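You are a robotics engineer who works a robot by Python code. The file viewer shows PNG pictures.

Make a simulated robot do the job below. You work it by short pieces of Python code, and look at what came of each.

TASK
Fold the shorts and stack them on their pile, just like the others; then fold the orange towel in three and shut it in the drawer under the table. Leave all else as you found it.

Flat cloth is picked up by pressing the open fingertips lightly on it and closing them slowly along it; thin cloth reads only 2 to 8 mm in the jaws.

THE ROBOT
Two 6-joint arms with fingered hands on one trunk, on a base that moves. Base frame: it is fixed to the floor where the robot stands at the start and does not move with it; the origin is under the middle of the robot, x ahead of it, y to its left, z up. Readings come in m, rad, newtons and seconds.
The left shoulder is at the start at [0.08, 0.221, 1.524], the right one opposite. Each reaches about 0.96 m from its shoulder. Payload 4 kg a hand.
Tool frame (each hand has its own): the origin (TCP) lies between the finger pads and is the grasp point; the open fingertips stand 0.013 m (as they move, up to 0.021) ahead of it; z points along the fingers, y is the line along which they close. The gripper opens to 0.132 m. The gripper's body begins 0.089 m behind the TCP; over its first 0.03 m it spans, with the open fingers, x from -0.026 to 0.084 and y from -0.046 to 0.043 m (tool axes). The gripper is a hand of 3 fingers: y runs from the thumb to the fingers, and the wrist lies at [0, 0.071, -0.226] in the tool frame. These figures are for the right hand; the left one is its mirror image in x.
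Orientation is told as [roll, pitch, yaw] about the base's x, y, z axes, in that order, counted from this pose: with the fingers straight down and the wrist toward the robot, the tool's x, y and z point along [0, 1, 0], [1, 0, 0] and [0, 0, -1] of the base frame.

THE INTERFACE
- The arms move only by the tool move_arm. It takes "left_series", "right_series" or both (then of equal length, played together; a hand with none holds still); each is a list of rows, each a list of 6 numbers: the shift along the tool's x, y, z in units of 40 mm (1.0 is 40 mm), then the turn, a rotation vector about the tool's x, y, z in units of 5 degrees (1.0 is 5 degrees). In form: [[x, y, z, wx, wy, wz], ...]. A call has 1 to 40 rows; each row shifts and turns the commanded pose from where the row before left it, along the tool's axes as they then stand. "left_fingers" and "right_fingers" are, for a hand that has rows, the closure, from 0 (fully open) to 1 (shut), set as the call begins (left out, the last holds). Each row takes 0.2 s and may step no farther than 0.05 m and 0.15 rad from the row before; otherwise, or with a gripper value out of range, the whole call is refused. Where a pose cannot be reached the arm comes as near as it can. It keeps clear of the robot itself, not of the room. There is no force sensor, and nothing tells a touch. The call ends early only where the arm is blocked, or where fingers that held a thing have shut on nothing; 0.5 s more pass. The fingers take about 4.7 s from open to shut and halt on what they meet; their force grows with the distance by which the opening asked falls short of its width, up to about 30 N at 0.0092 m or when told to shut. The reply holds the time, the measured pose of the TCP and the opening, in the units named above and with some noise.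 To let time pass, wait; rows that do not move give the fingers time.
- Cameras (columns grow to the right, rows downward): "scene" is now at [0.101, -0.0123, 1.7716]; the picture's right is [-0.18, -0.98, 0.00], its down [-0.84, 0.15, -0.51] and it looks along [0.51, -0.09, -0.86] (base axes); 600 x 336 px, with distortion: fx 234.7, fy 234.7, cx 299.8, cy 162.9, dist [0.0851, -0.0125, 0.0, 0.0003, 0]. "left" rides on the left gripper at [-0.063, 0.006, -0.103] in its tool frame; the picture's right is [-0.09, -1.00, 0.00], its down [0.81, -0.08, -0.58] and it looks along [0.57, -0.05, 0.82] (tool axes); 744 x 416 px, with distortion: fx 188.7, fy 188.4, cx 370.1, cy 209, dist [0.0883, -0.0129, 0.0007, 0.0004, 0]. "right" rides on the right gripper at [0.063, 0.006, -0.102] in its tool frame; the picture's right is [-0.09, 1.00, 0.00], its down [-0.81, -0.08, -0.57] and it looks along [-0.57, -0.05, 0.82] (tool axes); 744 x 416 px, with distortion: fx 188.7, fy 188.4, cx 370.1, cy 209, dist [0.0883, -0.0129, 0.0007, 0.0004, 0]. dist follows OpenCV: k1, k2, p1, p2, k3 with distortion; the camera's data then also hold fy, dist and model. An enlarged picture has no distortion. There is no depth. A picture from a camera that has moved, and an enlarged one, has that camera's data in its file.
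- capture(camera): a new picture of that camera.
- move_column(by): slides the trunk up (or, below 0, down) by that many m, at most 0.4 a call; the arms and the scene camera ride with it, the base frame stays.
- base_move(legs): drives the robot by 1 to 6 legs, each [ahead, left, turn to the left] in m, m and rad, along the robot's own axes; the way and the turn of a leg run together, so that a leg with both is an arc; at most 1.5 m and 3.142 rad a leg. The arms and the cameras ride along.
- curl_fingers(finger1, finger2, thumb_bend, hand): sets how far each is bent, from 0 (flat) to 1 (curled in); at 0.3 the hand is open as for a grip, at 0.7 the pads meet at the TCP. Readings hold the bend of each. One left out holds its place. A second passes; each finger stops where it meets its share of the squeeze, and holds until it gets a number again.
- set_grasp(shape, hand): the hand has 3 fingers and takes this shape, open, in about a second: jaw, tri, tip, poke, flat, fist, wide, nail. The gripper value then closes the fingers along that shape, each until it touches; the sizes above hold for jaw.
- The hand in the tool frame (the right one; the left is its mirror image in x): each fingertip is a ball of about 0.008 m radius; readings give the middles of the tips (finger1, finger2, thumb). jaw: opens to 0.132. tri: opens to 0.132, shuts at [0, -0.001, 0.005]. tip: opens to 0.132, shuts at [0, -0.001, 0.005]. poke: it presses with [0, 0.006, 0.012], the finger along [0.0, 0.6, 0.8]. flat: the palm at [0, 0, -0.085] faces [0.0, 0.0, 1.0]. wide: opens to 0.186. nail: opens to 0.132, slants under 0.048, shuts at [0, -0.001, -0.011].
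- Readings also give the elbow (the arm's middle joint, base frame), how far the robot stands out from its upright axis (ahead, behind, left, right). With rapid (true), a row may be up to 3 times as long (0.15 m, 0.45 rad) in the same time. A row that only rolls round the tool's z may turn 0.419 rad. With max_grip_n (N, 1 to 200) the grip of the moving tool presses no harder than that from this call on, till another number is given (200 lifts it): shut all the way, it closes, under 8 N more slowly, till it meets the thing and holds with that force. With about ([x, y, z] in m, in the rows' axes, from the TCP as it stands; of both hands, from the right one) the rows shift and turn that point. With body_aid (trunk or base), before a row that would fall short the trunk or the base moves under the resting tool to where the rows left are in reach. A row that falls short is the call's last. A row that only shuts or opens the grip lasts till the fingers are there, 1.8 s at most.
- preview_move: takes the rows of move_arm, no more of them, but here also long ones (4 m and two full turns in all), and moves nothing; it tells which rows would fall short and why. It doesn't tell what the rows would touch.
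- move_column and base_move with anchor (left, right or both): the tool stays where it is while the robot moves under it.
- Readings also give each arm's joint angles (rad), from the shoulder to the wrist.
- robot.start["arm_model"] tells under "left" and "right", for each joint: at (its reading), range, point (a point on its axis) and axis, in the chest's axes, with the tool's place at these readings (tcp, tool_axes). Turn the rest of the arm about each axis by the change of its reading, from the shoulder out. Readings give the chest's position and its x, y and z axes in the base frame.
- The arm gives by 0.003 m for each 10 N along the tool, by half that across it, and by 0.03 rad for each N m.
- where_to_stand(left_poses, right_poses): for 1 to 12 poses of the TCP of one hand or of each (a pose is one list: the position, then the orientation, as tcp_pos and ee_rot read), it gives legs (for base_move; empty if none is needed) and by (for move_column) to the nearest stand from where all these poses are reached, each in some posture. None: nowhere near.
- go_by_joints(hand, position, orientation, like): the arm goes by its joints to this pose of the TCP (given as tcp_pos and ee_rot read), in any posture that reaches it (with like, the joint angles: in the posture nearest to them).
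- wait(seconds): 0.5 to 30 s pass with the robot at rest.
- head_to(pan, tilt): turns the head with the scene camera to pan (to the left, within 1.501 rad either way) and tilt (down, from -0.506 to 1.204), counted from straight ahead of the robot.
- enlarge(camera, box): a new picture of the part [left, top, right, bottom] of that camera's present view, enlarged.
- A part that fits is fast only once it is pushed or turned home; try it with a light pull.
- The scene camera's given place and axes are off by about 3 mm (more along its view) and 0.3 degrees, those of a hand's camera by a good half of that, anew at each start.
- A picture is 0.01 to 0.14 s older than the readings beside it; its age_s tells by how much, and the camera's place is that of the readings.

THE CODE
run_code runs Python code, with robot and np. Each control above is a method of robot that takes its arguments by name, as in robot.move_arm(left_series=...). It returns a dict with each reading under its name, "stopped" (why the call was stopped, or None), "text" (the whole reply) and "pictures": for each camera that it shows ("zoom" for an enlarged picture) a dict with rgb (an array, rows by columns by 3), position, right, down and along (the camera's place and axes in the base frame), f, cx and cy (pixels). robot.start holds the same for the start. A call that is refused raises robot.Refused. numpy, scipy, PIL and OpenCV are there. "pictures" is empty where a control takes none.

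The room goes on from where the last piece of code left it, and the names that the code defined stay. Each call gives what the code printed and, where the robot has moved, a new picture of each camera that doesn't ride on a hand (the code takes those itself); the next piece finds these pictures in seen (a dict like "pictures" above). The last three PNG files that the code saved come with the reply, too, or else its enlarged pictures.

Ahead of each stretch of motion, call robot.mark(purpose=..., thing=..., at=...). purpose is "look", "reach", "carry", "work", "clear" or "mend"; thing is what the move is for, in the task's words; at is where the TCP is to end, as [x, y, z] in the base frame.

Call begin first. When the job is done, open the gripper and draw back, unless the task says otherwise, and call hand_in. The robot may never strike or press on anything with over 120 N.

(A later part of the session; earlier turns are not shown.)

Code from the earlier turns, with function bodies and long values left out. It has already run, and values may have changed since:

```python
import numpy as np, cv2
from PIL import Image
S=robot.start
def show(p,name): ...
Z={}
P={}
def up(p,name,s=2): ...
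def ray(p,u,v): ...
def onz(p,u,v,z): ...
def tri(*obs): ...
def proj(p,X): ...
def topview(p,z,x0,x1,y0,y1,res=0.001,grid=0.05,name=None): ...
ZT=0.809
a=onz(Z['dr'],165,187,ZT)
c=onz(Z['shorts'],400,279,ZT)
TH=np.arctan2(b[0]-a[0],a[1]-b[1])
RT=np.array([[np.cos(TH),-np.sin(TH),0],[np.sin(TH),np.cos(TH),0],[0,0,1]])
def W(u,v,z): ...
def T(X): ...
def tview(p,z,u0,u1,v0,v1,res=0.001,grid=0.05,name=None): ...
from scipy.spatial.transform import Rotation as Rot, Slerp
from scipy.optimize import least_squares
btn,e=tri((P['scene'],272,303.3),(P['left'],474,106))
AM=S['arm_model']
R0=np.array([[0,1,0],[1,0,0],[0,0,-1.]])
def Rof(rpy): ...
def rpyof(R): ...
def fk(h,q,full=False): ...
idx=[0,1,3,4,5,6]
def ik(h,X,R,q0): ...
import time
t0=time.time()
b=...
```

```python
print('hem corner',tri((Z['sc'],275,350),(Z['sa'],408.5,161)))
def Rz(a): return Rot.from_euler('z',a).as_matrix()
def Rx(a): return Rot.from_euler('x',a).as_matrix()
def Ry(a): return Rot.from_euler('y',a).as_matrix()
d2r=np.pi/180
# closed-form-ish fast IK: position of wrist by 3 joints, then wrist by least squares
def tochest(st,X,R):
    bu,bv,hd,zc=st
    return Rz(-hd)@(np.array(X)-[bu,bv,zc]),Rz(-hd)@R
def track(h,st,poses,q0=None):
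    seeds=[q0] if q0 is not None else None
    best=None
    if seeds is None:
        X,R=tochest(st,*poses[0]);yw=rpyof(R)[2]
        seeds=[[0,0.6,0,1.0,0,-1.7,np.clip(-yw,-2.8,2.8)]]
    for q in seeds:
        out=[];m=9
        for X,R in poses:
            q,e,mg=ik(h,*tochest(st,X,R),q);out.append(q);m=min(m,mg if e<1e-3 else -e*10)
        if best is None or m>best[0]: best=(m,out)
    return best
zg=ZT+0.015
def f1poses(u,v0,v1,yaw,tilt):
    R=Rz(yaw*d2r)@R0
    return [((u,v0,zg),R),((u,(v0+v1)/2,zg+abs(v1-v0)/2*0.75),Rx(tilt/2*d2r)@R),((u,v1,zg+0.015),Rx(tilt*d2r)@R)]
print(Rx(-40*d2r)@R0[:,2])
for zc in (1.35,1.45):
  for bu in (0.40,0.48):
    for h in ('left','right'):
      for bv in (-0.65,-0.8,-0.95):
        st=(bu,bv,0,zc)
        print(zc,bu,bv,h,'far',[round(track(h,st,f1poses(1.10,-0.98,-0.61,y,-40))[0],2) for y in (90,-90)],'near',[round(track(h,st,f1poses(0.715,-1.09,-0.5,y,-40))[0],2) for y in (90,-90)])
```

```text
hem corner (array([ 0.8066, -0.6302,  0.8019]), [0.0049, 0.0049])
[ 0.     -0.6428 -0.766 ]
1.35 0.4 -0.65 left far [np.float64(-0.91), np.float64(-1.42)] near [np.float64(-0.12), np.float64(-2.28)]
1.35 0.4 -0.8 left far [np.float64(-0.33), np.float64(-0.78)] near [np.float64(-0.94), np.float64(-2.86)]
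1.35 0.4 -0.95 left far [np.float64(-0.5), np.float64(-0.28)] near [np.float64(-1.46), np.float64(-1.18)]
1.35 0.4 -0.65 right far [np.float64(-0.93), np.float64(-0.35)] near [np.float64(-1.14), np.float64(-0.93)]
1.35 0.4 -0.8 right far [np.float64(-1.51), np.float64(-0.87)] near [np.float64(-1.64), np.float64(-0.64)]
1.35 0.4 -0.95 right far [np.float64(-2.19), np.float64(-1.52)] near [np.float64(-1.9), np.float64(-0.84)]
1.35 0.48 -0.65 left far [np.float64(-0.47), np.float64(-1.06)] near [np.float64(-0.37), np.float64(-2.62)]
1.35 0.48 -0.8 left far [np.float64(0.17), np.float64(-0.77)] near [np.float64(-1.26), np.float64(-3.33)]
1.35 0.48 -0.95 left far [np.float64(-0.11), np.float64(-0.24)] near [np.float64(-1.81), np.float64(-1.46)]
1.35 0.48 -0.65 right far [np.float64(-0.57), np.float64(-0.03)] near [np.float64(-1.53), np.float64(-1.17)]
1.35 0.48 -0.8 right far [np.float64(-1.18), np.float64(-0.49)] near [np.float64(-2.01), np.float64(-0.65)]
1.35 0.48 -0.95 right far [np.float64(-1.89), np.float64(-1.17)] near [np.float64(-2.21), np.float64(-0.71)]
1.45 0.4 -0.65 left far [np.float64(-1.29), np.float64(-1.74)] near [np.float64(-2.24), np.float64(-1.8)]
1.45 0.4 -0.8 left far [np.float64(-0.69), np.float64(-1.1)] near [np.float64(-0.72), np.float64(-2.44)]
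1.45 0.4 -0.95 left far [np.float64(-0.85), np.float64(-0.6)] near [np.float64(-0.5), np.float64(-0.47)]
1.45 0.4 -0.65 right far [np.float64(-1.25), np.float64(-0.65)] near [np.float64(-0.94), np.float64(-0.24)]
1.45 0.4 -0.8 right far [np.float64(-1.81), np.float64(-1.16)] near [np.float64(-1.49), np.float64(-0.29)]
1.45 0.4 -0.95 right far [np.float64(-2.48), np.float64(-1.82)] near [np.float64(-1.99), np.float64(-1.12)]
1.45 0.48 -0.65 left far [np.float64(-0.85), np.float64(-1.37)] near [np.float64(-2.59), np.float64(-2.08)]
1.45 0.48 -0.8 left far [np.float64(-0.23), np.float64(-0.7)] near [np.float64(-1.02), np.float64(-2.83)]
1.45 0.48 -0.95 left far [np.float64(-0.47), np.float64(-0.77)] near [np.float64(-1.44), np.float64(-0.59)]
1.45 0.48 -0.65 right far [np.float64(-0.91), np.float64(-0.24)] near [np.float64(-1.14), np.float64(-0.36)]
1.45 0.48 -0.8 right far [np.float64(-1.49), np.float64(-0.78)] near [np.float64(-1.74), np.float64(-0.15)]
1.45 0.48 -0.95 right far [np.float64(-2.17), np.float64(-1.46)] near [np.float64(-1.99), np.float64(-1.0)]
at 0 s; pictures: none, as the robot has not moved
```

```python
def Ax(a,t): 
    a=np.array(a,float);a/=np.linalg.norm(a);K=np.array([[0,-a[2],a[1]],[a[2],0,-a[0]],[-a[1],a[0],0]]);return np.eye(3)+np.sin(t)*K+(1-np.cos(t))*K@K
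Rz=lambda a:np.array([[np.cos(a),-np.sin(a),0],[np.sin(a),np.cos(a),0],[0,0,1]])
Rx=lambda a:np.array([[1,0,0],[0,np.cos(a),-np.sin(a)],[0,np.sin(a),np.cos(a)]])
Ry=lambda a:np.array([[np.cos(a),0,np.sin(a)],[0,1,0],[-np.sin(a),0,np.cos(a)]])
L1,L2=0.377,0.344
A1=np.arctan2(0.1096,0.3607)-0.19164   # upper arm angle from down at q1=0
A2=np.arctan2(0.3184,0.1303)-0.19164-1.09868
AF=np.arctan2(0.9616,0.2745)-0.19164-1.09868
WR=np.array([0,0.0705,-0.226]);AX6=np.array([0,-0.6428,0.766])
def aik(h,X,R):
    """X,R in chest frame. returns margin, q(6), elbow, wrist"""
    sh=np.array([0.076,0.2208 if h=='left' else -0.2208,0.0])
    w=X+R@WR;d=w-sh;yaw=np.arctan2(d[1],d[0]);r=np.hypot(d[0],d[1]);D=np.hypot(r,d[2])
    if D>L1+L2-1e-4: return (-(D-L1-L2)*10-0.1,None,None,w)
    if D<0.1: return (-1,None,None,w)
    ph=np.arctan2(r,-d[2]);a=np.arccos(np.clip((L1*L1+D*D-L2*L2)/(2*L1*D),-1,1));b=np.arccos(np.clip((L2*L2+D*D-L1*L1)/(2*L2*D),-1,1))
    q1=ph-a-A1;q3=ph+b-A2-q1
    el=sh+Rz(yaw)@np.array([L1*np.sin(ph-a),0,-L1*np.cos(ph-a)])
    af=AF+q1+q3
    f=Rz(yaw)@np.array([np.sin(af),0,-np.cos(af)]);s=Rz(yaw)@np.array([0,-1.,0]);n=np.cross(s,f)
    a6=R@AX6
    q5=-np.arccos(np.clip(a6@f,-1,1))
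    q4=np.arctan2(-(a6@s),-(a6@n))  # sign aside
    k=np.cross(a6,f);k/=np.linalg.norm(k)+1e-9
    tx=-R[:,0]
    q6=np.arctan2(np.cross(k,tx)@a6,k@tx)
    mg=min(1.8675-abs(yaw),q1+1.152,2.164-q1,q3-0.035,2.5656-q3,2.862-abs(q4),2.007+q5,3.002-abs(q6))
    return mg,np.array([yaw,q1,q3,q4,q5,q6]),el,w
for yw in (0,1.57,-2.5):
    X=np.array([0.6,-0.2,-0.6]);R=Rof([0.2,0,yw]);print(aik('right',X,R)[:2],ik('right',X,R,[0,0.6,0,1,0,-1.7,-yw])[0])
def trk(h,st,poses):
    m=9;pq=None;out=[]
    for X,R in poses:
        mg,q,el,w=aik(h,*tochest(st,X,R));m=min(m,mg)
        if q is not None and pq is not None and abs(q[5]-pq[5])>2.5: m=min(m,-0.5)
        pq=q;out.append((q,el,w))
        if m<-0.3:break
    return m,out
def f1poses(u,v0,v1,yaw,tilt,n=5):
    R=Rz(yaw*d2r)@R0
    return [((u,v0+(v1-v0)*s,zg+abs(v1-v0)/2*0.75*np.sqrt(max(0,1-(2*s-1)**2))+0.012*s),Rx(tilt*s*d2r)@R) for s in np.linspace(0,1,n)]
res=[]
t0=time.time()
for hd in range(-75,76,15):
  best=[]
  for zc in (1.36,1.42,1.48):
    for bu in (0.33,0.39,0.45):
      for bv in np.arange(-1.4,-0.19,0.075):
        st=(bu,bv,hd*d2r,zc)
        for hf,hn in (('left','right'),('right','left')):
            if (hd>0 and hf=='left') or (hd<0 and hf=='right'): continue
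            mf=max((trk(hf,st,f1poses(1.10,-0.98,-0.61,y,-25))[0],y) for y in (90,-90,115,-115))
            if mf[0]<-0.1: continue
            mn=max((trk(hn,st,f1poses(0.715,-1.09,-0.5,y,-25))[0],y) for y in (90,-90,115,-115))
            best.append((round(float(min(mf[0],mn[0])),2),zc,bu,round(float(bv),3),hf,round(float(mf[0]),2),mf[1],round(float(mn[0]),2),mn[1]))
  best.sort(reverse=True);print(hd,best[:3])
print(time.time()-t0)
```

```text
(np.float64(-0.03574809294557024), array([-0.0405,  0.7005,  0.6315,  0.142 , -2.0427, -0.0957])) [ 0.0411  0.7391  0.      0.5482  0.1394 -2.0071 -0.1041]
(np.float64(0.30565629192511645), array([ 0.1591,  0.6029,  0.806 , -0.6632, -1.7013, -1.4739])) [-0.1594  0.6017  0.      0.806  -0.6623 -1.7005 -1.473 ]
(np.float64(0.624450119636061), array([ 0.0331,  0.1574,  1.48  ,  0.2975, -0.9749,  2.3775])) [-0.0321  0.1561  0.      1.4791  0.299  -0.9732  2.3756]
-75 [(0.11, 1.36, 0.45, -0.425, 'left', 0.38, 90, 0.11, 115), (0.03, 1.36, 0.39, -0.5, 'left', 0.35, 115, 0.03, 115), (-0.02, 1.42, 0.39, -0.65, 'left', 0.12, -115, -0.02, -115)]
-60 [(0.14, 1.48, 0.39, -0.65, 'left', 0.5, 115, 0.14, -115), (0.12, 1.42, 0.33, -0.65, 'left', 0.49, 115, 0.12, -115), (0.09, 1.42, 0.45, -0.5, 'left', 0.27, 115, 0.09, 115)]
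-45 [(0.08, 1.48, 0.45, -0.65, 'left', 0.48, 115, 0.08, -115), (0.06, 1.42, 0.39, -0.725, 'left', 0.43, 115, 0.06, -115), (0.04, 1.48, 0.45, -0.725, 'left', 0.46, 115, 0.04, -115)]
-30 [(0.04, 1.42, 0.39, -0.725, 'left', 0.46, 115, 0.04, -115), (-0.02, 1.42, 0.45, -0.725, 'left', 0.48, 115, -0.02, -115), (-0.06, 1.48, 0.45, -0.725, 'left', 0.56, 115, -0.06, -115)]
-15 [(-0.09, 1.42, 0.45, -0.8, 'left', 0.47, 115, -0.09, -90), (-0.09, 1.36, 0.39, -0.8, 'left', 0.44, 115, -0.09, -115), (-0.2, 1.36, 0.45, -0.725, 'left', 0.43, 115, -0.2, -115)]
0 [(-0.08, 1.36, 0.45, -0.65, 'right', 0.26, -115, -0.08, 90), (-0.11, 1.42, 0.45, -0.65, 'right', 0.39, -115, -0.11, 90), (-0.18, 1.36, 0.45, -0.875, 'left', 0.37, 115, -0.18, -90)]
15 [(-0.06, 1.42, 0.45, -0.725, 'right', 0.35, -115, -0.06, 90), (-0.06, 1.36, 0.39, -0.725, 'right', 0.3, -115, -0.06, 90), (-0.11, 1.36, 0.45, -0.65, 'right', 0.16, -115, -0.11, 90)]
30 [(0.11, 1.36, 0.39, -0.8, 'right', 0.27, -115, 0.11, 115), (0.05, 1.48, 0.45, -0.8, 'right', 0.33, -115, 0.05, 115), (0.05, 1.36, 0.39, -0.725, 'right', 0.2, -115, 0.05, 115)]
45 [(0.23, 1.42, 0.39, -0.8, 'right', 0.32, -115, 0.23, 115), (0.19, 1.36, 0.33, -0.8, 'right', 0.26, -115, 0.19, 115), (0.17, 1.48, 0.45, -0.8, 'right', 0.38, -115, 0.17, 115)]
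60 [(0.15, 1.36, 0.33, -0.8, 'right', 0.19, -115, 0.15, 115), (0.12, 1.48, 0.45, -0.875, 'right', 0.32, -115, 0.12, 115), (0.12, 1.42, 0.39, -0.875, 'right', 0.32, -115, 0.12, 115)]
75 [(0.04, 1.36, 0.39, -0.875, 'right', 0.12, -115, 0.04, 115), (0.01, 1.42, 0.45, -1.025, 'right', 0.19, -115, 0.01, -115), (0.01, 1.36, 0.39, -1.025, 'right', 0.26, -115, 0.01, -115)]
9.756573915481567
at 0 s; pictures: none, as the robot has not moved
```

```python
def f1p(u,v0,v1,y0,y1,tilt,n=5,u1=None):
    return [((u,v0+(v1-v0)*(1-np.cos(np.pi*s))/2,zg+abs(v1-v0)/2*0.8*np.sin(np.pi*s)+0.012*s),Rx(tilt*s*d2r)@Rz((y0+(y1-y0)*s)*d2r)@R0) for s in np.linspace(0,1,n)]
opts=[(b+a0,b+a1,t) for b in (90,-90) for a0,a1 in ((0,0),(20,0),(0,20),(-20,0),(0,-20),(20,-20),(-20,20)) for t in (-25,-45)]
t0=time.time()
for hd in (-70,-55,-40,30,45,60):
  best=[]
  for zc in (1.38,1.45,1.52):
    for bu in (0.33,0.39,0.45):
      for bv in (np.arange(-0.8,-0.39,0.06) if hd<0 else np.arange(-1.04,-0.67,0.06)):
        st=(bu,bv,hd*d2r,zc)
        hf,hn=('left','right') if hd<0 else ('right','left')
        mn=max((trk(hn,st,f1p(0.715,-1.09,-0.5,*o))[0],o) for o in opts)
        if mn[0]<0: continue
        mf=max((trk(hf,st,f1p(1.10,-0.98,-0.61,*o))[0],o) for o in opts)
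        best.append((round(float(min(mf[0],mn[0])),2),zc,bu,round(float(bv),3),round(float(mf[0]),2),mf[1],round(float(mn[0]),2),mn[1]))
  best.sort(reverse=True);print(hd);[print('  ',b) for b in best[:4]]
print(time.time()-t0)
```

```text
-70
   (0.05, 1.38, 0.45, -0.44, 0.5, (90, 110, -25), 0.05, (90, 110, -25))
   (0.04, 1.38, 0.39, -0.5, 0.44, (90, 110, -45), 0.04, (90, 110, -25))
   (0.02, 1.45, 0.45, -0.5, 0.52, (90, 110, -25), 0.02, (90, 110, -25))
-55
   (0.04, 1.52, 0.45, -0.62, 0.38, (110, 90, -25), 0.04, (-110, -90, -25))
   (-0.65, 1.45, 0.39, -0.5, -0.65, (110, 90, -25), 0.01, (90, 110, -25))
   (-0.7, 1.52, 0.45, -0.5, -0.7, (110, 90, -25), 0.02, (90, 110, -25))
   (-0.7, 1.45, 0.45, -0.44, -0.7, (110, 90, -25), 0.02, (90, 110, -25))
-40
   (-0.15, 1.52, 0.45, -0.68, -0.15, (110, 90, -25), 0.08, (-110, -90, -25))
   (-0.46, 1.52, 0.45, -0.62, -0.46, (110, 90, -25), 0.01, (-110, -90, -25))
   (-0.82, 1.52, 0.39, -0.62, -0.82, (110, 90, -25), 0.08, (-110, -90, -25))
   (-1.15, 1.52, 0.39, -0.56, -1.15, (110, 90, -25), 0.02, (-110, -90, -25))
30
   (0.19, 1.45, 0.45, -0.74, 0.22, (-110, -90, -25), 0.19, (90, 110, -25))
   (0.12, 1.38, 0.39, -0.74, 0.13, (-110, -90, -25), 0.12, (90, 110, -25))
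   (0.06, 1.38, 0.45, -0.74, 0.06, (-110, -90, -25), 0.09, (90, 110, -25))
   (0.04, 1.45, 0.45, -0.8, 0.29, (-110, -90, -25), 0.04, (90, 110, -25))
45
   (0.06, 1.45, 0.45, -0.8, 0.21, (-110, -90, -25), 0.06, (90, 110, -25))
   (0.05, 1.38, 0.39, -0.8, 0.1, (-110, -90, -25), 0.05, (90, 110, -45))
   (0.03, 1.38, 0.39, -0.74, 0.04, (-110, -90, -25), 0.03, (110, 90, -25))
   (0.02, 1.45, 0.39, -0.8, 0.26, (-110, -90, -25), 0.02, (110, 90, -25))
60
   (0.05, 1.45, 0.45, -0.8, 0.14, (-110, -90, -25), 0.05, (90, 110, -45))
   (0.04, 1.45, 0.39, -0.86, 0.24, (-110, -90, -25), 0.04, (90, 110, -25))
   (0.04, 1.38, 0.33, -0.86, 0.15, (-110, -90, -25), 0.04, (90, 110, -25))
   (0.02, 1.38, 0.39, -0.8, 0.02, (-110, -90, -25), 0.08, (90, 110, -45))
17.331172466278076
at 0 s; pictures: none, as the robot has not moved
```

```python
last=S
def rd():
    global last
    last=robot.capture(camera='scene');return last
def pose(h,r=None):
    r=r or last
    return T(r[h+'_tcp_pos']),RT.T@Rof(r[h+'_ee_rot'])
def rows_of(p0,ps):
    X,R=p0;out=[]
    for X1,R1 in ps:
        X1=np.array(X1,float)
        out.append([float(a) for a in np.r_[R.T@(X1-X)/0.04,Rot.from_matrix(R.T@R1).as_rotvec()/(5*d2r)]]);X,R=X1,R1
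    return out
def YR(yaw,tu=0,tv=0): return Ry(tv*d2r)@Rx(tu*d2r)@Rz(yaw*d2r)@R0
r=rd();print(r.keys())
def toB(X,R): return T(X),RT.T@R
for x in (0.22,0.28,0.34):
    ps=[toB([0.42,0.137,0.9],YR(60))]+[toB([x,y,0.87],YR(60)) for y in np.arange(0.15,-0.41,-0.05)]
    pv=robot.preview_move(left_series=rows_of(pose('left'),ps));print(x,pv['text'][:900])
    print([round(float(aik('left',W(*X)-[0,0,1.524],RT@R)[0]),2) for X,R in ps])
```

```text
dict_keys(['stopped', 'text', 'taken', 'pictures'])
Traceback (most recent call last):
  File "code11", line 19, in <module>
    pv=robot.preview_move(left_series=rows_of(pose('left'),ps));print(x,pv['text'][:900])
                                              ~~~~^^^^^^^^
  File "code11", line 7, in pose
    return T(r[h+'_tcp_pos']),RT.T@Rof(r[h+'_ee_rot'])
             ~^^^^^^^^^^^^^^
KeyError: 'left_tcp_pos'
at 0 s; pictures: none, as the robot has not moved
```

```python
print(r['text'],r['taken'])
last=S
for x in (0.22,0.28,0.34):
    ps=[toB([0.42,0.137,0.9],YR(60))]+[toB([x,y,0.87],YR(60)) for y in np.arange(0.15,-0.41,-0.05)]
    pv=robot.preview_move(left_series=rows_of(pose('left'),ps));print(x,pv.keys(),pv['text'][:900])
    print([round(float(aik('left',W(*X)-[0,0,1.524],RT@R)[0]),2) for X,R in ps])
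```

```text
taken 
0.22 dict_keys(['stopped', 'text', 'left hand would fall short', 'left fingertips at the last pose, as now bent (base frame)', 'pictures']) left hand would fall short: row 1, 9, 10, 11, 12, 13 (row 1: joint 5 at its end (1 is at the shoulder); short by 0.085 m and 0.995 rad; the last pose is in reach with the trunk moved by -0.45 m; with body_aid the robot looks for a place from which the rows are in reach)
left fingertips at the last pose, as now bent (base frame): [[0.267, -0.342, 0.865], [0.246, -0.33, 0.865], [0.182, -0.465, 0.866]]
[0.11, 0.25, 0.4, 0.53, 0.63, 0.69, 0.75, 0.79, 0.76, 0.71, 0.67, 0.63, -0.16]
0.28 dict_keys(['stopped', 'text', 'left hand would fall short', 'left fingertips at the last pose, as now bent (base frame)', 'pictures']) left hand would fall short: row 1, 9, 10, 11, 12, 13 (row 1: joint 5 at its end (1 is at the shoulder); short by 0.085 m and 0.995 rad; the last pose is in reach with the trunk moved by -0.2 m; with body_aid the robot looks for a place from which the rows are in reach)
left fingertips at the last pose, as now bent (base frame): [[0.327, -0.342, 0.866], [0.306, -0.33, 0.865], [0.242, -0.465, 0.866]]
[0.11, 0.2, 0.31, 0.42, 0.52, 0.59, 0.66, 0.72, 0.78, 0.83, 0.78, 0.57, -0.33]
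0.34 dict_keys(['stopped', 'text', 'left hand would fall short', 'left fingertips at the last pose, as now bent (base frame)', 'pictures']) left hand would fall short: row 1, 9, 10, 11, 12, 13 (row 1: joint 5 at its end (1 is at the shoulder); short by 0.085 m and 0.995 rad; the last pose is in reach with the trunk moved by -0.1 m; with body_aid the robot looks for a place from which the rows are in reach)
left fingertips at the last pose, as now bent (base frame): [[0.387, -0.342, 0.866], [0.366, -0.33, 0.866], [0.302, -0.465, 0.866]]
[0.11, 0.16, 0.26, 0.36, 0.44, 0.52, 0.6, 0.67, 0.75, 0.83, 0.71, -0.19, -0.55]
at 0 s; pictures: scene
```

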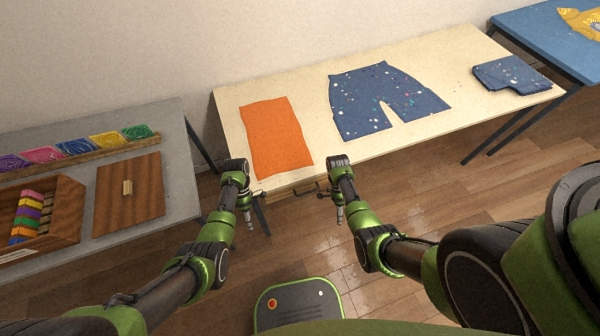

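```python
def segd(p1,q1,p2,q2):
    s=np.linspace(0,1,7)[:,None];A=p1+(q1-p1)*s;d=q2-p2
    t=np.clip((A-p2)@d/(d@d),0,1)[:,None];return np.linalg.norm(A-(p2+t*d),axis=1).min()
def caps(h,X,R):
    mg,q,el,w=aik(h,X,R)
    if q is None: return mg,q,None
    sh=np.array([0.076,0.2208 if h=='left' else -0.2208,0.0]);sg=1 if h=='right' else -1
    pal=X+R@[0,0,-0.11]
    return mg,q,[(sh,el,0.06),(el,w,0.055),(w,pal,0.055),(pal,X,0.03),(pal,X+R@[sg*0.07,0,-0.105],0.02)]
TORSO=(np.array([-0.03,0,0.]),np.array([-0.06,0,-0.5]),0.14)
def both(st,pl,pr):
    ml,ql,cl=caps('left',*tochest(st,*pl));mr,qr,cr=caps('right',*tochest(st,*pr))
    if cl is None or cr is None: return ml,mr,-1,ql,qr
    c=min(segd(a[0],a[1],b[0],b[1])-a[2]-b[2] for a in cl for b in cr)
    c=min(c,min(segd(a[0],a[1],TORSO[0],TORSO[1])-a[2]-TORSO[2] for a in cl[1:]+cr[1:]))
    return ml,mr,c,ql,qr
def ride(sa,sb,p):
    X,R=tochest(sa,*p);return Rz(sb[2])@X+[sb[0],sb[1],sb[3]],Rz(sb[2])@R
VC=-0.795
def plan1(x):
    bu,bv,hd,zc,dh=x
    sa=(bu,bv,hd,zc)
    la=(np.array([1.10,VC-0.115,ZT+0.125]),YR(90-dh/d2r/2,-10));ra=(np.array([0.715,VC-0.115-0.385*np.tan(-dh/2),ZT+0.19]),YR(-90-dh/d2r/2,-10))
    # rigid motion that mirrors both about the centre line
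    c=la[0][:2].copy();c2=c+[0,0.23];Rr=Rz(dh)[:2,:2];b=c2+Rr@(np.array([bu,bv])-c)
    sb=(b[0],b[1],hd+dh,zc)
    keys=[(sa,((1.10,-0.98,zg),YR(95)),((0.715,-1.09,zg),YR(-90))),(sa,la,ra),(sb,((1.10,-0.61,zg+0.01),YR(90,-30)),((0.715,-0.5,zg+0.01),YR(-90,-30)))]
    return sa,sb,[both(*k)[:3] for k in keys]
out=[]
for bu in (0.33,0.37,0.41,0.45):
  for bv in np.arange(-1.15,-0.69,0.05):
    for hd in (-30,-20,-10,0):
      for zc in (1.36,1.42,1.48):
        for dh in (0,-12):
            sa,sb,ev=plan1((bu,bv,hd*d2r,zc,dh*d2r));ev=np.array(ev)
            out.append((round(min(ev[:,:2].min(),ev[:,2].min()*6),2),bu,round(bv,2),hd,zc,dh,np.round(sb,2),ev.min(0).round(2)))
out.sort(key=lambda a:-a[0])
for o in out[:20]: print(*o)
```

```text
0.02 0.45 -0.95 0 1.42 0 [ 0.45 -0.72  0.    1.42] [0.38 0.17 0.  ]
0.02 0.45 -0.8 -20 1.48 -12 [ 0.49 -0.44 -0.56  1.48] [0.33 0.04 0.  ]
0.01 0.41 -0.9 -10 1.42 0 [ 0.41 -0.67 -0.17  1.42] [0.38 0.1  0.  ]
0.0 0.41 -0.8 -30 1.48 -12 [ 0.45 -0.43 -0.73  1.48] [0.43 0.01 0.  ]
-0.02 0.45 -0.9 0 1.42 0 [ 0.45 -0.67  0.    1.42] [ 0.41  0.13 -0.  ]
-0.03 0.45 -0.85 -10 1.42 -12 [ 0.48 -0.49 -0.38  1.42] [ 0.57 -0.03  0.  ]
-0.04 0.45 -0.9 -10 1.48 -12 [ 0.47 -0.54 -0.38  1.48] [ 0.42  0.21 -0.01]
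-0.04 0.45 -0.8 -20 1.48 0 [ 0.45 -0.57 -0.35  1.48] [ 0.33  0.17 -0.01]
-0.06 0.41 -0.95 0 1.36 0 [ 0.41 -0.72  0.    1.36] [ 0.38 -0.03 -0.01]
-0.06 0.45 -0.8 -30 1.48 -12 [ 0.49 -0.44 -0.73  1.48] [ 0.65  0.02 -0.01]
-0.06 0.45 -0.75 -30 1.48 0 [ 0.45 -0.52 -0.52  1.48] [ 0.55  0.07 -0.01]
-0.06 0.45 -0.75 -30 1.48 -12 [ 0.5  -0.39 -0.73  1.48] [ 0.55 -0.06  0.01]
-0.07 0.37 -0.9 -10 1.36 0 [ 0.37 -0.67 -0.17  1.36] [ 0.37 -0.07 -0.01]
-0.07 0.41 -0.9 -20 1.48 -12 [ 0.43 -0.53 -0.56  1.48] [ 0.46  0.16 -0.01]
-0.07 0.41 -0.85 -20 1.42 -12 [ 0.44 -0.48 -0.56  1.42] [ 0.54 -0.07 -0.01]
-0.07 0.45 -1.0 -10 1.42 0 [ 0.45 -0.77 -0.17  1.42] [ 0.29  0.2  -0.01]
-0.07 0.45 -0.9 0 1.42 -12 [ 0.47 -0.54 -0.21  1.42] [ 0.41  0.06 -0.01]
-0.07 0.45 -0.85 -20 1.48 -12 [ 0.48 -0.49 -0.56  1.48] [ 0.63  0.11 -0.01]
-0.09 0.41 -0.85 -30 1.48 -12 [ 0.44 -0.48 -0.73  1.48] [ 0.59  0.08 -0.01]
-0.09 0.41 -0.8 -30 1.48 0 [ 0.41 -0.57 -0.52  1.48] [ 0.43  0.13 -0.02]
at 0 s; pictures: none, as the robot has not moved
```

```python
def both(st,pl,pr):
    ml,ql,cl=caps('left',*tochest(st,*pl));mr,qr,cr=caps('right',*tochest(st,*pr))
    if cl is None or cr is None: return ml,mr,-1,-1,ql,qr
    c=min(segd(a[0],a[1],b[0],b[1])-a[2]-b[2] for a in cl for b in cr)
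    c2=min(segd(a[0],a[1],TORSO[0],TORSO[1])-a[2]-TORSO[2] for a in cl[1:]+cr[1:])
    return ml,mr,c,c2,ql,qr
def plan1(x):
    bu,bv,hd,zc,dh=x
    sa=(bu,bv,hd,zc)
    la=(np.array([1.10,VC-0.12,ZT+0.12]),YR(90-dh/d2r/2,-10));ra=(np.array([0.715,VC-0.12-0.385*np.tan(-dh/2),ZT+0.19]),YR(-90-dh/d2r/2,-10))
    c=la[0][:2].copy();c2=c+[0,0.24];Rr=Rz(dh)[:2,:2];b=c2+Rr@(np.array([bu,bv])-c)
    sb=(b[0],b[1],hd+dh,zc)
    keys=[(sa,((1.10,-0.98,zg),YR(95)),((0.715,-1.09,zg),YR(-90))),(sa,la,ra),(sb,((1.10,-0.61,zg+0.01),YR(90,-30)),((0.715,-0.5,zg+0.01),YR(-90,-30)))]
    return sa,sb,[both(*k)[:4] for k in keys]
out=[]
for bu in (0.37,0.41,0.44):
  for bv in np.arange(-1.15,-0.69,0.05):
    for hd in (-30,-20,-10,0):
      for zc in (1.40,1.45,1.50):
        for dh in (0,-12):
            sa,sb,ev=plan1((bu,bv,hd*d2r,zc,dh*d2r));ev=np.array(ev)
            out.append((round(min(ev[:,:2].min(),ev[:,2].min()*5,(ev[:,3].min()+0.05)*5),2),bu,round(bv,2),hd,zc,dh,np.round(sb,2),ev.min(0).round(2)))
out.sort(key=lambda a:-a[0])
for o in out[:15]: print(*o)
```

```text
0.19 0.44 -0.85 -20 1.5 0 [ 0.44 -0.61 -0.35  1.5 ] [ 0.26  0.27  0.08 -0.01]
0.16 0.44 -0.85 -20 1.5 -12 [ 0.47 -0.47 -0.56  1.5 ] [ 0.31  0.16  0.04 -0.  ]
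0.15 0.41 -0.95 -20 1.5 -12 [ 0.42 -0.57 -0.56  1.5 ] [ 0.44  0.26  0.05 -0.02]
0.15 0.44 -1.0 -10 1.5 -12 [ 0.44 -0.62 -0.38  1.5 ] [ 0.35  0.35  0.04 -0.02]
0.15 0.44 -0.8 -30 1.5 0 [ 0.44 -0.56 -0.52  1.5 ] [ 0.57  0.18  0.03 -0.02]
0.13 0.41 -0.85 -30 1.5 -12 [ 0.44 -0.47 -0.73  1.5 ] [ 0.51  0.13  0.03 -0.01]
0.12 0.37 -0.85 -30 1.45 0 [ 0.37 -0.61 -0.52  1.45] [ 0.38  0.12  0.04 -0.01]
0.12 0.44 -0.9 -20 1.5 -12 [ 0.46 -0.52 -0.56  1.5 ] [ 0.61  0.22  0.02 -0.02]
0.11 0.37 -0.9 -30 1.45 0 [ 0.37 -0.66 -0.52  1.45] [ 0.25  0.17  0.02 -0.02]
0.11 0.44 -0.95 -10 1.45 0 [ 0.44 -0.71 -0.17  1.45] [ 0.43  0.24  0.02 -0.01]
0.1 0.37 -1.0 -20 1.45 -12 [ 0.37 -0.61 -0.56  1.45] [ 0.44  0.19  0.02 -0.02]
0.1 0.41 -0.9 -30 1.5 -12 [ 0.43 -0.52 -0.73  1.5 ] [ 0.56  0.19  0.02 -0.03]
0.1 0.44 -0.9 -10 1.45 0 [ 0.44 -0.66 -0.17  1.45] [ 0.49  0.2   0.02 -0.01]
0.09 0.41 -1.0 -20 1.5 -12 [ 0.41 -0.61 -0.56  1.5 ] [ 0.3   0.32  0.03 -0.03]
0.09 0.44 -0.95 -20 1.5 -12 [ 0.45 -0.57 -0.56  1.5 ] [ 0.53  0.28  0.02 -0.03]
at 0 s; pictures: none, as the robot has not moved
```

```python
from scipy.interpolate import CubicSpline, PchipInterpolator
from scipy.spatial.transform import RotationSpline
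def spline(keys,n,ts=None,ease=True):
    """keys: list of (X,R) incl. start; n rows"""
    Xs=np.array([k[0] for k in keys],float);Rs=Rot.from_matrix([k[1] for k in keys])
    if ts is None:
        d=[np.linalg.norm(Xs[i+1]-Xs[i])+0.3*(Rs[i].inv()*Rs[i+1]).magnitude()+1e-6 for i in range(len(keys)-1)];ts=np.r_[0,np.cumsum(d)]
    ts=np.array(ts,float)/ts[-1]
    s=np.arange(1,n+1)/n
    if ease:
        v=np.minimum(1,np.minimum(np.arange(1,n+1),np.arange(n,0,-1))/3.0);s=np.cumsum(v)/v.sum()
    s=np.clip(s,0,1)
    Xi=PchipInterpolator(ts,Xs)(s);Ri=(RotationSpline(ts,Rs)(s) if len(keys)>2 else Slerp(ts,Rs)(s)).as_matrix()
    return list(zip(Xi,Ri))
def stance(r=None):
    r=r or last
    c=T(r['chest position']);ax=np.array(r['chest axes'])[0]
    return (c[0],c[1],np.arctan2(ax[1],ax[0])-TH,c[2])
def check(st,pl,pr,p0l=None,p0r=None,verbose=False):
    ev=[both(st,a,b) for a,b in zip(pl,pr)]
    e=np.array([x[:4] for x in ev],float)
    el=[min([x[4+i][2] for x in ev if x[4+i] is not None] or [0]) for i in (0,1)]
    dq=[max([np.abs(ev[k+1][4+i]-ev[k][4+i]).max() for k in range(len(ev)-1) if ev[k][4+i] is not None and ev[k+1][4+i] is not None] or [0]) for i in (0,1)]
    print('margins L,R,gap,torso',e.min(0).round(3),'at',e.argmin(0),'min elbow',np.round(el,2),'max dq',np.round(dq,2))
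    if verbose: print(e.round(2).T)
def maxstep(rows):
    a=np.array(rows);return round(np.linalg.norm(a[:,:3],axis=1).max()*0.04,3),round(np.linalg.norm(a[:,3:],axis=1).max()*5*d2r,3)
for zc in (1.44,1.46,1.48):
  for bv in (-0.85,-0.88):
    sa=(0.44,bv,-20*d2r,zc);sb=(0.44,bv+0.24,-20*d2r,zc)
    print(zc,bv)
    check(sa,[((1.095,-0.98,zg),YR(100)),((1.095,-0.98,zg+0.07),YR(100)),((1.095,VC-0.12,ZT+0.12),YR(90,-10))],[((0.715,-1.09,zg),YR(-90)),((0.715,-1.09,zg+0.07),YR(-90)),((0.715,VC-0.12,ZT+0.19),YR(-90,-10))])
    check(sb,[((1.095,-0.61,zg+0.01),YR(85,-30))],[((0.715,-0.5,zg+0.01),YR(-90,-30))])
SA=(0.44,-0.86,-20*d2r,1.46)
st0=stance(S);print(st0)
hl=ride(SA,st0,((1.095,-0.98,zg+0.07),YR(100)));hr=ride(SA,st0,((0.715,-1.09,zg+0.07),YR(-90)))
print(hl[0],hr[0],rpyof(hl[1]),rpyof(hr[1]))
l0=pose('left');r0=pose('right');print(l0[0],r0[0])
pl=spline([l0,(l0[0]+[0.005,-0.005,0.04],YR(-3,0,-12)),((0.56,-0.02,0.93),YR(50,0,-14)),hl],18)
pr=spline([r0,(r0[0]+[-0.01,0,0.04],YR(-20,0,-12)),((0.33,-0.24,0.91),YR(-50,0,-10)),hr],18)
check(st0,pl,pr,verbose=True)
rl,rr=rows_of(l0,pl),rows_of(r0,pr);print(maxstep(rl),maxstep(rr))
print(robot.preview_move(left_series=rl,right_series=rr)['text'])
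```

```text
1.44 -0.85
margins L,R,gap,torso [0.509 0.06  0.071 0.042] at [2 1 2 0] min elbow [0.93 1.88] max dq [0.26 0.73]
margins L,R,gap,torso [ 0.48   0.479 -0.031 -0.014] at [0 0 0 0] min elbow [0.89 1.33] max dq [0 0]
1.44 -0.88
margins L,R,gap,torso [0.462 0.128 0.052 0.043] at [2 1 2 2] min elbow [1.   1.89] max dq [0.26 0.71]
margins L,R,gap,torso [ 0.428  0.448 -0.033 -0.021] at [0 0 0 0] min elbow [0.88 1.22] max dq [0 0]
1.46 -0.85
margins L,R,gap,torso [0.547 0.105 0.072 0.042] at [2 1 2 1] min elbow [0.82 1.82] max dq [0.29 0.73]
margins L,R,gap,torso [ 0.509  0.485 -0.005 -0.013] at [0 0 0 0] min elbow [0.77 1.26] max dq [0 0]
1.46 -0.88
margins L,R,gap,torso [0.499 0.173 0.053 0.043] at [2 1 2 2] min elbow [0.91 1.83] max dq [0.27 0.72]
margins L,R,gap,torso [ 0.458  0.454 -0.006 -0.021] at [0 0 0 0] min elbow [0.76 1.14] max dq [0 0]
1.48 -0.85
margins L,R,gap,torso [0.586 0.15  0.076 0.042] at [2 1 2 1] min elbow [0.7  1.75] max dq [0.35 0.74]
margins L,R,gap,torso [ 0.545  0.491  0.03  -0.013] at [0 0 0 0] min elbow [0.6  1.18] max dq [0 0]
1.48 -0.88
margins L,R,gap,torso [0.537 0.218 0.056 0.042] at [2 1 2 2] min elbow [0.8  1.76] max dq [0.31 0.73]
margins L,R,gap,torso [ 0.496  0.461  0.03  -0.022] at [0 0 0 0] min elbow [0.6  1.06] max dq [0 0]
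(np.float64(0.003584235975822428), np.float64(-0.0009660499312252179), np.float64(-0.18236722775415248), np.float64(1.5239))
[ 0.6694 -0.0106  0.9579] [ 0.3129 -0.1821  0.9579] [0.    0.    1.912] [ 0.      0.     -1.4041]
[0.4885 0.0487 0.8294] [ 0.3909 -0.2974  0.8051]
margins L,R,gap,torso [-0.011 -0.016  0.173  0.041] at [ 1 10  8 12] min elbow [1.1  1.14] max dq [0.15 0.13]
[[-0.01 -0.01  0.02  0.06  0.1   0.14  0.19  0.24  0.3   0.36  0.42  0.47
   0.53  0.59  0.65  0.71  0.76  0.78]
 [ 0.02  0.01  0.02  0.03  0.04  0.03  0.02  0.   -0.01 -0.02 -0.02 -0.01
   0.01  0.03  0.06  0.09  0.12  0.13]
 [ 0.18  0.18  0.18  0.18  0.18  0.18  0.18  0.17  0.17  0.18  0.18  0.19
   0.2   0.21  0.22  0.24  0.24  0.24]
 [ 0.12  0.11  0.1   0.08  0.07  0.06  0.05  0.05  0.05  0.04  0.04  0.04
   0.04  0.04  0.04  0.04  0.04  0.04]]
(np.float64(0.02), np.float64(0.163)) (np.float64(0.017), np.float64(0.091))
every row is in reach
left fingertips at the last pose, as now bent (base frame): [[0.632, 0.181, 0.954], [0.612, 0.169, 0.954], [0.697, 0.046, 0.955]]
right fingertips at the last pose, as now bent (base frame): [[0.377, -0.188, 0.954], [0.354, -0.196, 0.954], [0.314, -0.052, 0.955]]
at 0 s; pictures: scene
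```

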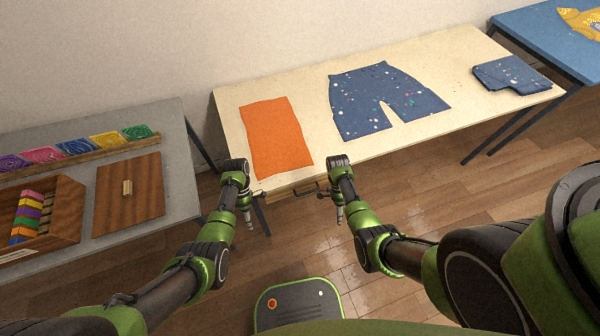

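```python
def brief(r):
    global last
    last=r
    print('t',r['t'],'stopped',r['stopped'],'stance',np.round(np.array(stance(r))/[1,1,d2r,1],3))
    for h in ('left','right'):
        X,R=pose(h,r);print(' ',h,X,np.round(rpyof(R)/d2r,1),'open',r[h+'_opening'],'bend',r[h+'_bend'],'tips',r[h+'_fingertips'])
    return r
def go(pl=None,pr=None,fl=None,fr=None,p0l=None,p0r=None,**kw):
    a={}
    if pl is not None:
        a['left_series']=rows_of(p0l or pose('left'),pl)
        if fl is not None:a['left_fingers']=fl
    if pr is not None:
        a['right_series']=rows_of(p0r or pose('right'),pr)
        if fr is not None:a['right_fingers']=fr
    return brief(robot.move_arm(**a,**kw))
def prev(pl=None,pr=None):
    a={}
    if pl is not None:a['left_series']=rows_of(pose('left'),pl);print('L step',maxstep(a['left_series']))
    if pr is not None:a['right_series']=rows_of(pose('right'),pr);print('R step',maxstep(a['right_series']))
    print(robot.preview_move(**a)['text'].split('\n')[0:2])
def leg(st1,st0=None):
    """straight chord from st0 to st1, as an arc leg"""
    st0=st0 or stance();d=Rz(-st0[2])[:2,:2]@(np.array(st1[:2])-st0[:2]);a=st1[2]-st0[2]
    if abs(a)>1e-3:
        d=Rz(-a/2)[:2,:2]@d*(a/2)/np.sin(a/2)
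    return [float(d[0]),float(d[1]),float(a)]
SA=(0.44,-0.86,-20*d2r,1.48)
hl=ride(SA,st0,((1.095,-0.98,zg+0.08),YR(100)));hr=ride(SA,st0,((0.715,-1.09,zg+0.08),YR(-90)))
pl=spline([l0,(l0[0]+[0.005,-0.005,0.04],YR(-3,0,-14)),((0.56,-0.02,0.92),YR(50,0,-14)),hl],21)
pr=spline([r0,(r0[0]+[-0.01,0,0.04],YR(-20,0,-14)),((0.33,-0.24,0.90),YR(-52,0,-13)),hr],21)
check(st0,pl,pr);prev(pl,pr)
robot.mark(purpose='reach',thing='shorts',at=[float(a) for a in W(1.095,-0.98,zg)])
r=go(pl,pr,0.5,0.5)
if r['stopped'] is None:
    print(leg(SA))
    brief(robot.base_move(legs=[leg(SA)]))
    brief(robot.move_column(by=SA[3]-stance()[3]))
    brief(robot.head_to(pan=0.2,tilt=1.1))
for c in ['left','right','scene']: P[c]=robot.capture(camera=c)['pictures'][c]
up(P['left'],'l.png');up(P['right'],'r.png');up(P['scene'],'s.png')
```

```text
margins L,R,gap,torso [-0.006  0.02   0.176  0.036] at [ 0  1  9 12] min elbow [1.09 1.13] max dq [0.15 0.12]
L step (np.float64(0.016), np.float64(0.142))
R step (np.float64(0.014), np.float64(0.081))
['every row is in reach', 'left fingertips at the last pose, as now bent (base frame): [[0.632, 0.181, 0.944], [0.612, 0.169, 0.944], [0.697, 0.046, 0.945]]']
t 5.4 stopped None stance [  0.003  -0.001 -10.449   1.524]
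  left [ 0.6684 -0.0096  0.9487] [ -0.1   0.1 109.6] open 0.0655 bend [0.5, 0.5, 0.5] tips [[-0.0122, 0.0412, 0.0048], [0.0123, 0.0406, 0.0053], [0.0007, -0.0424, 0.0039]]
  right [ 0.3119 -0.182   0.9486] [ -0.1   0.  -80.3] open 0.0652 bend [0.5, 0.5, 0.5] tips [[0.0122, 0.0409, 0.0048], [-0.0122, 0.0407, 0.0047], [-0.0002, -0.0417, 0.0048]]
[0.64794739270298, -0.7152682658937825, -0.1666986226447134]
t 10.3 stopped None stance [  0.443  -0.866 -20.15    1.524]
  left [ 1.0955 -0.9863  0.9489] [ -0.1  -0.1 100. ] open 0.0655 bend [0.5, 0.5, 0.5] tips [[-0.0122, 0.0412, 0.0048], [0.0123, 0.0406, 0.0053], [0.0007, -0.0424, 0.0039]]
  right [ 0.7152 -1.0957  0.9482] [ -0.1   0.1 -90. ] open 0.0652 bend [0.5, 0.5, 0.5] tips [[0.0122, 0.0409, 0.0048], [-0.0122, 0.0407, 0.0047], [-0.0002, -0.0417, 0.0048]]
t 11.3 stopped None stance [  0.441  -0.863 -20.144   1.48 ]
  left [ 1.095  -0.9842  0.9062] [ -0.1   0.1 100. ] open 0.0655 bend [0.5, 0.5, 0.5] tips [[-0.0122, 0.0412, 0.0048], [0.0123, 0.0406, 0.0053], [0.0007, -0.0424, 0.0039]]
  right [ 0.7147 -1.0936  0.9056] [ -0.1   0.  -90. ] open 0.0652 bend [0.5, 0.5, 0.5] tips [[0.0122, 0.0409, 0.0048], [-0.0122, 0.0407, 0.0047], [-0.0002, -0.0417, 0.0048]]
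t 12.6 stopped None stance [  0.441  -0.863 -20.138   1.48 ]
  left [ 1.0947 -0.9843  0.9055] [ -0.1   0.  100. ] open 0.0655 bend [0.5, 0.5, 0.5] tips [[-0.0122, 0.0412, 0.0048], [0.0123, 0.0406, 0.0053], [0.0007, -0.0424, 0.0039]]
  right [ 0.7147 -1.0938  0.905 ] [ -0.1   0.  -90. ] open 0.0652 bend [0.5, 0.5, 0.5] tips [[0.0122, 0.0409, 0.0048], [-0.0122, 0.0407, 0.0047], [-0.0002, -0.0417, 0.0048]]
at 13 s; pictures: scene, l.png, r.png, s.png
```

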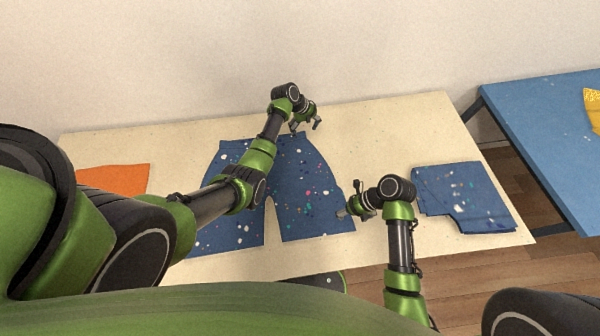

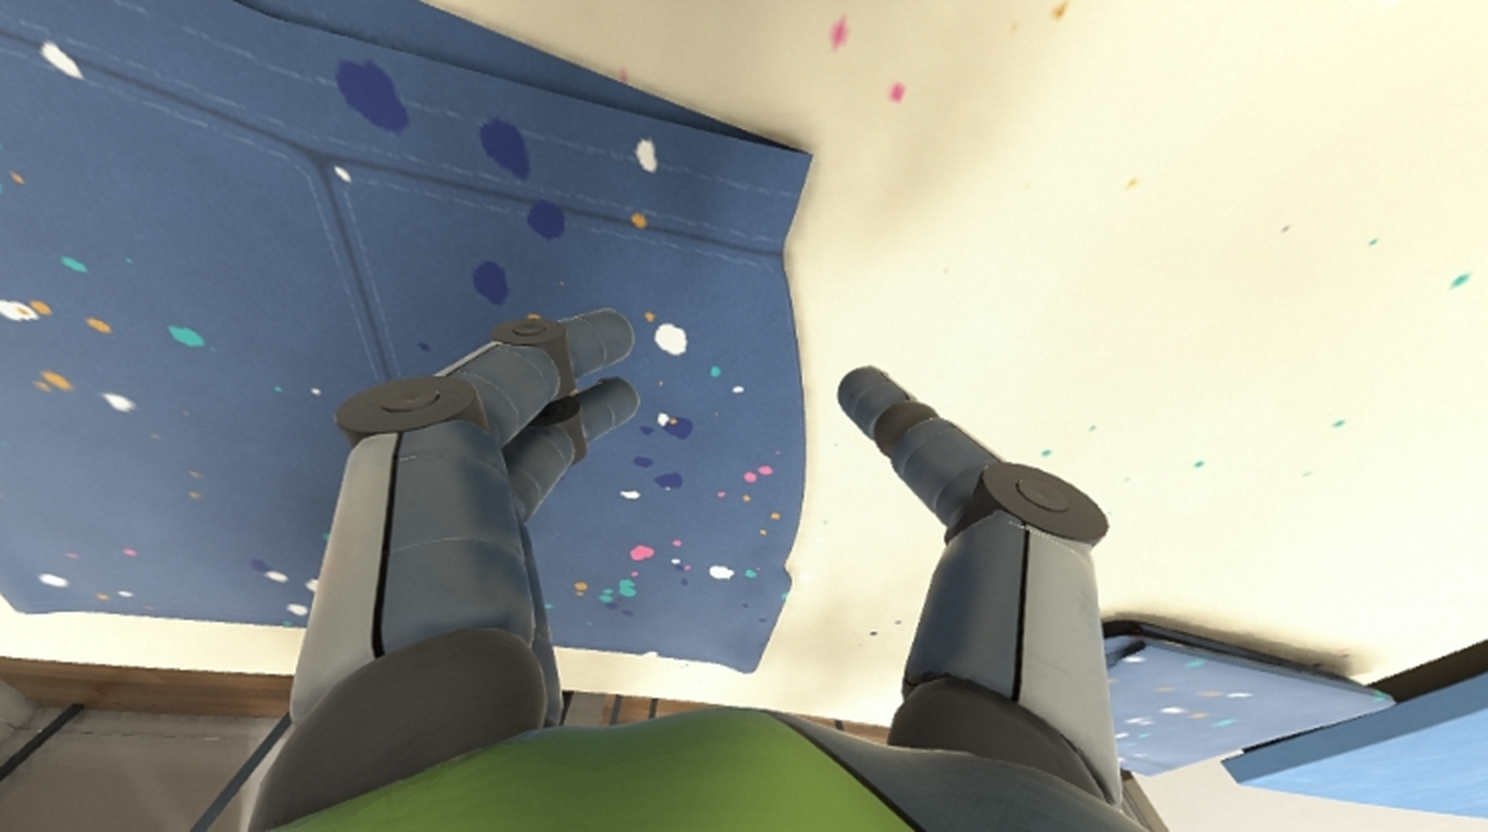

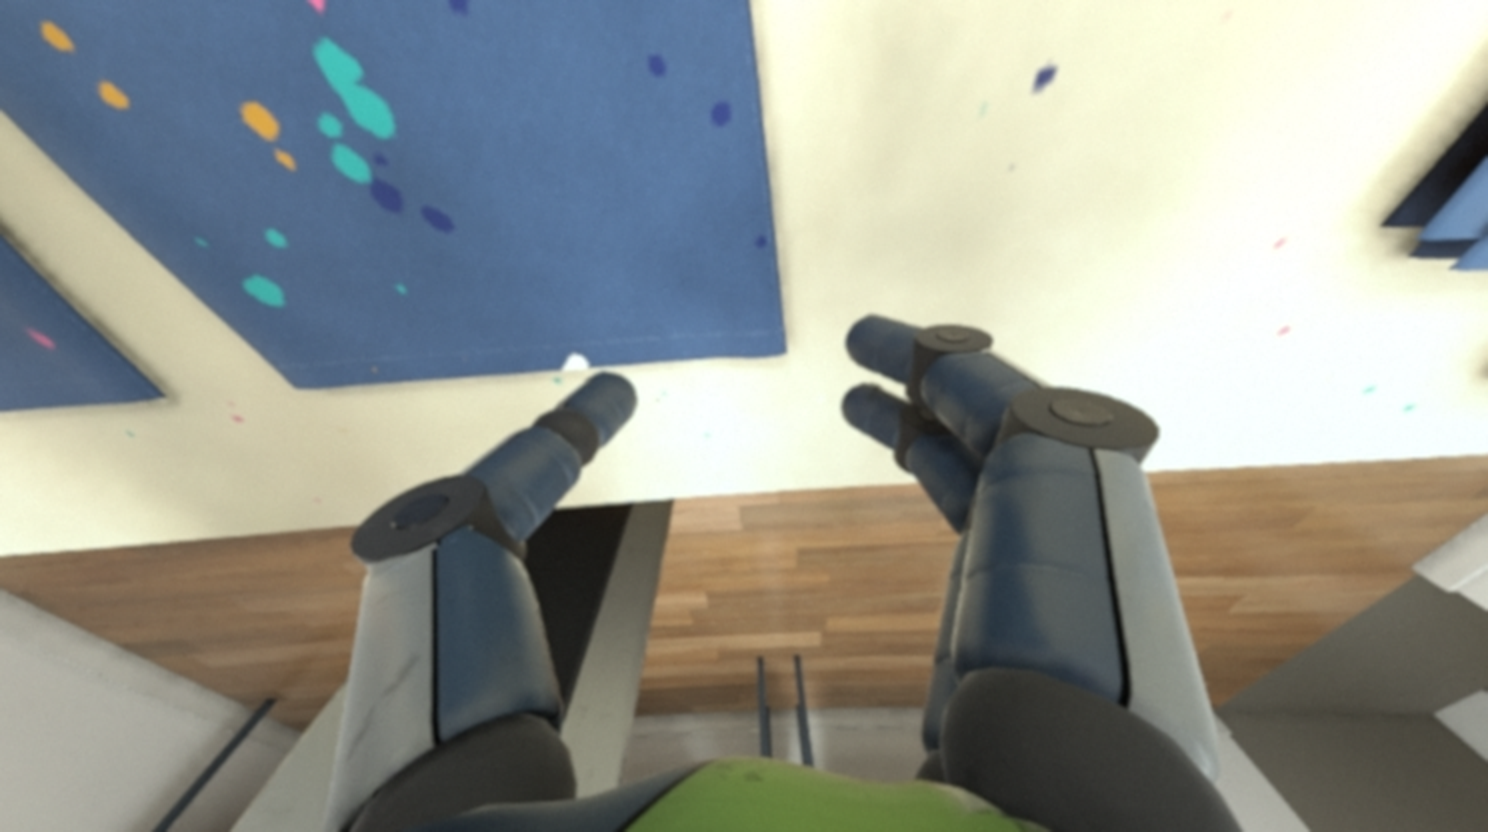

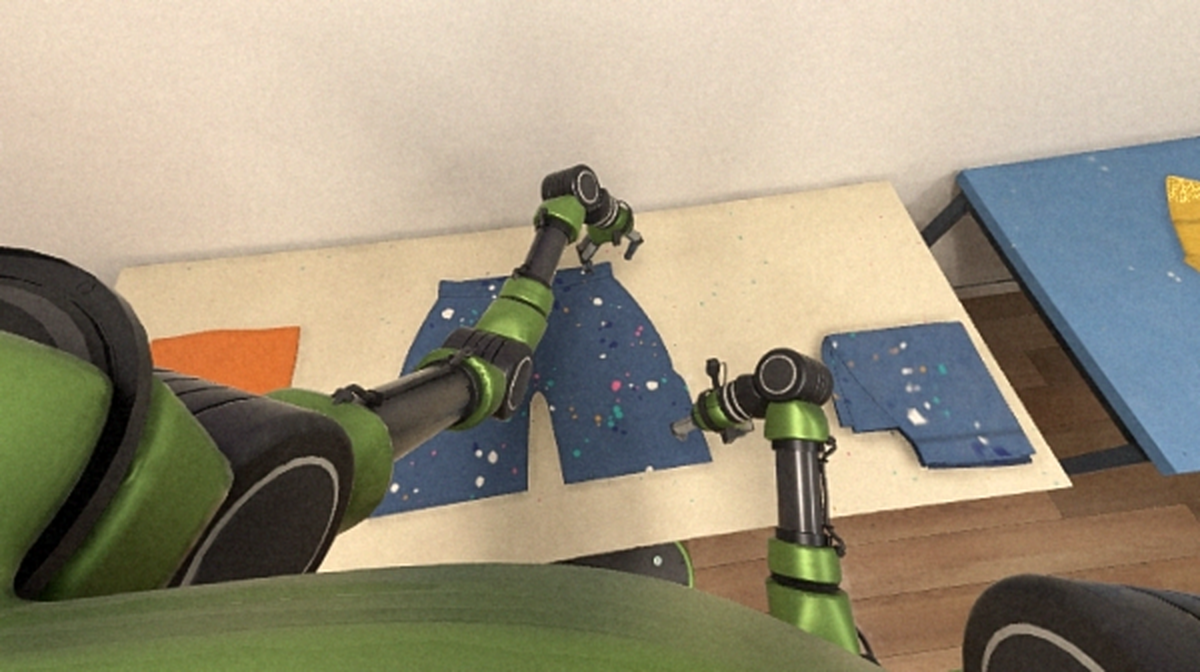

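```python
Z['s2']=robot.enlarge(camera='scene',box=[200,120,440,255])['pictures']['zoom']
Z['p3']=robot.enlarge(camera='scene',box=[395,150,545,250])['pictures']['zoom']
up(Z['p3'],'p3.png')
def tt(*o): X,e=tri(*o);return T(X),e
print('dark spot L/R',tt((P['right'],522,38.5),(P['left'],436.7,316.6)))
print('dark spot R/scene0',tt((P['right'],522,38.5),(Z['pile2'],17,227.3)))
print('pink spot R/scene0',tt((P['right'],639.7,121.6),(Z['pile2'],147.3,277.5)))
print('pink spot2 R/scene0',tt((P['right'],642,165.3),(Z['pile2'],212,303.3)))
print('pink far L/scene0',tt((P['left'],448.5,46.3),(Z['sb'],394,50.7)))
print('pink far2 L/scene0',tt((P['left'],419.5,17),(Z['sb'],366,51.7)))
print('white spot L/scene0',tt((P['left'],335.3,169.5),(Z['sb'],399,135.3)))
print('waist corner L/scene0',tt((P['left'],405.5,77.5),(Z['sb'],385,63.5)))
print('teal R/scene0',tt((P['right'],132,145.5),(Z['sa'],471,88)))
a=tview(P['left'],ZT+0.004,0.95,1.2,-1.15,-0.8,res=0.0006)
b=tview(P['right'],ZT+0.004,0.6,0.85,-1.25,-0.9,res=0.0006)
Image.fromarray(np.hstack([a,b])).save('hands.png')
tview(Z['s2'],ZT+0.004,0.55,1.25,-1.3,-0.45,res=0.0008,name='s2.png');
```

```text
dark spot L/R (array([ 0.7829, -1.2179,  0.7994]), [0.0002, 0.0002])
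dark spot R/scene0 (array([ 0.7724, -1.2067,  0.8408]), [0.0144, 0.0144])
pink spot R/scene0 (array([ 0.7056, -1.3525,  0.7926]), [0.0003, 0.0003])
pink spot2 R/scene0 (array([ 0.6583, -1.3828,  0.7938]), [0.0005, 0.0005])
pink far L/scene0 (array([ 1.1872, -1.0298,  0.7922]), [0.0023, 0.0023])
pink far2 L/scene0 (array([ 1.1958, -0.9991,  0.7935]), [0.0025, 0.0025])
white spot L/scene0 (array([ 1.0574, -0.9551,  0.7985]), [0.0025, 0.0025])
waist corner L/scene0 (array([ 1.1601, -1.0003,  0.8021]), [0.001, 0.001])
teal R/scene0 (array([ 0.73  , -0.8635,  0.806 ]), [0.0041, 0.0041])
at 13 s; pictures: p3.png, hands.png, s2.png
```

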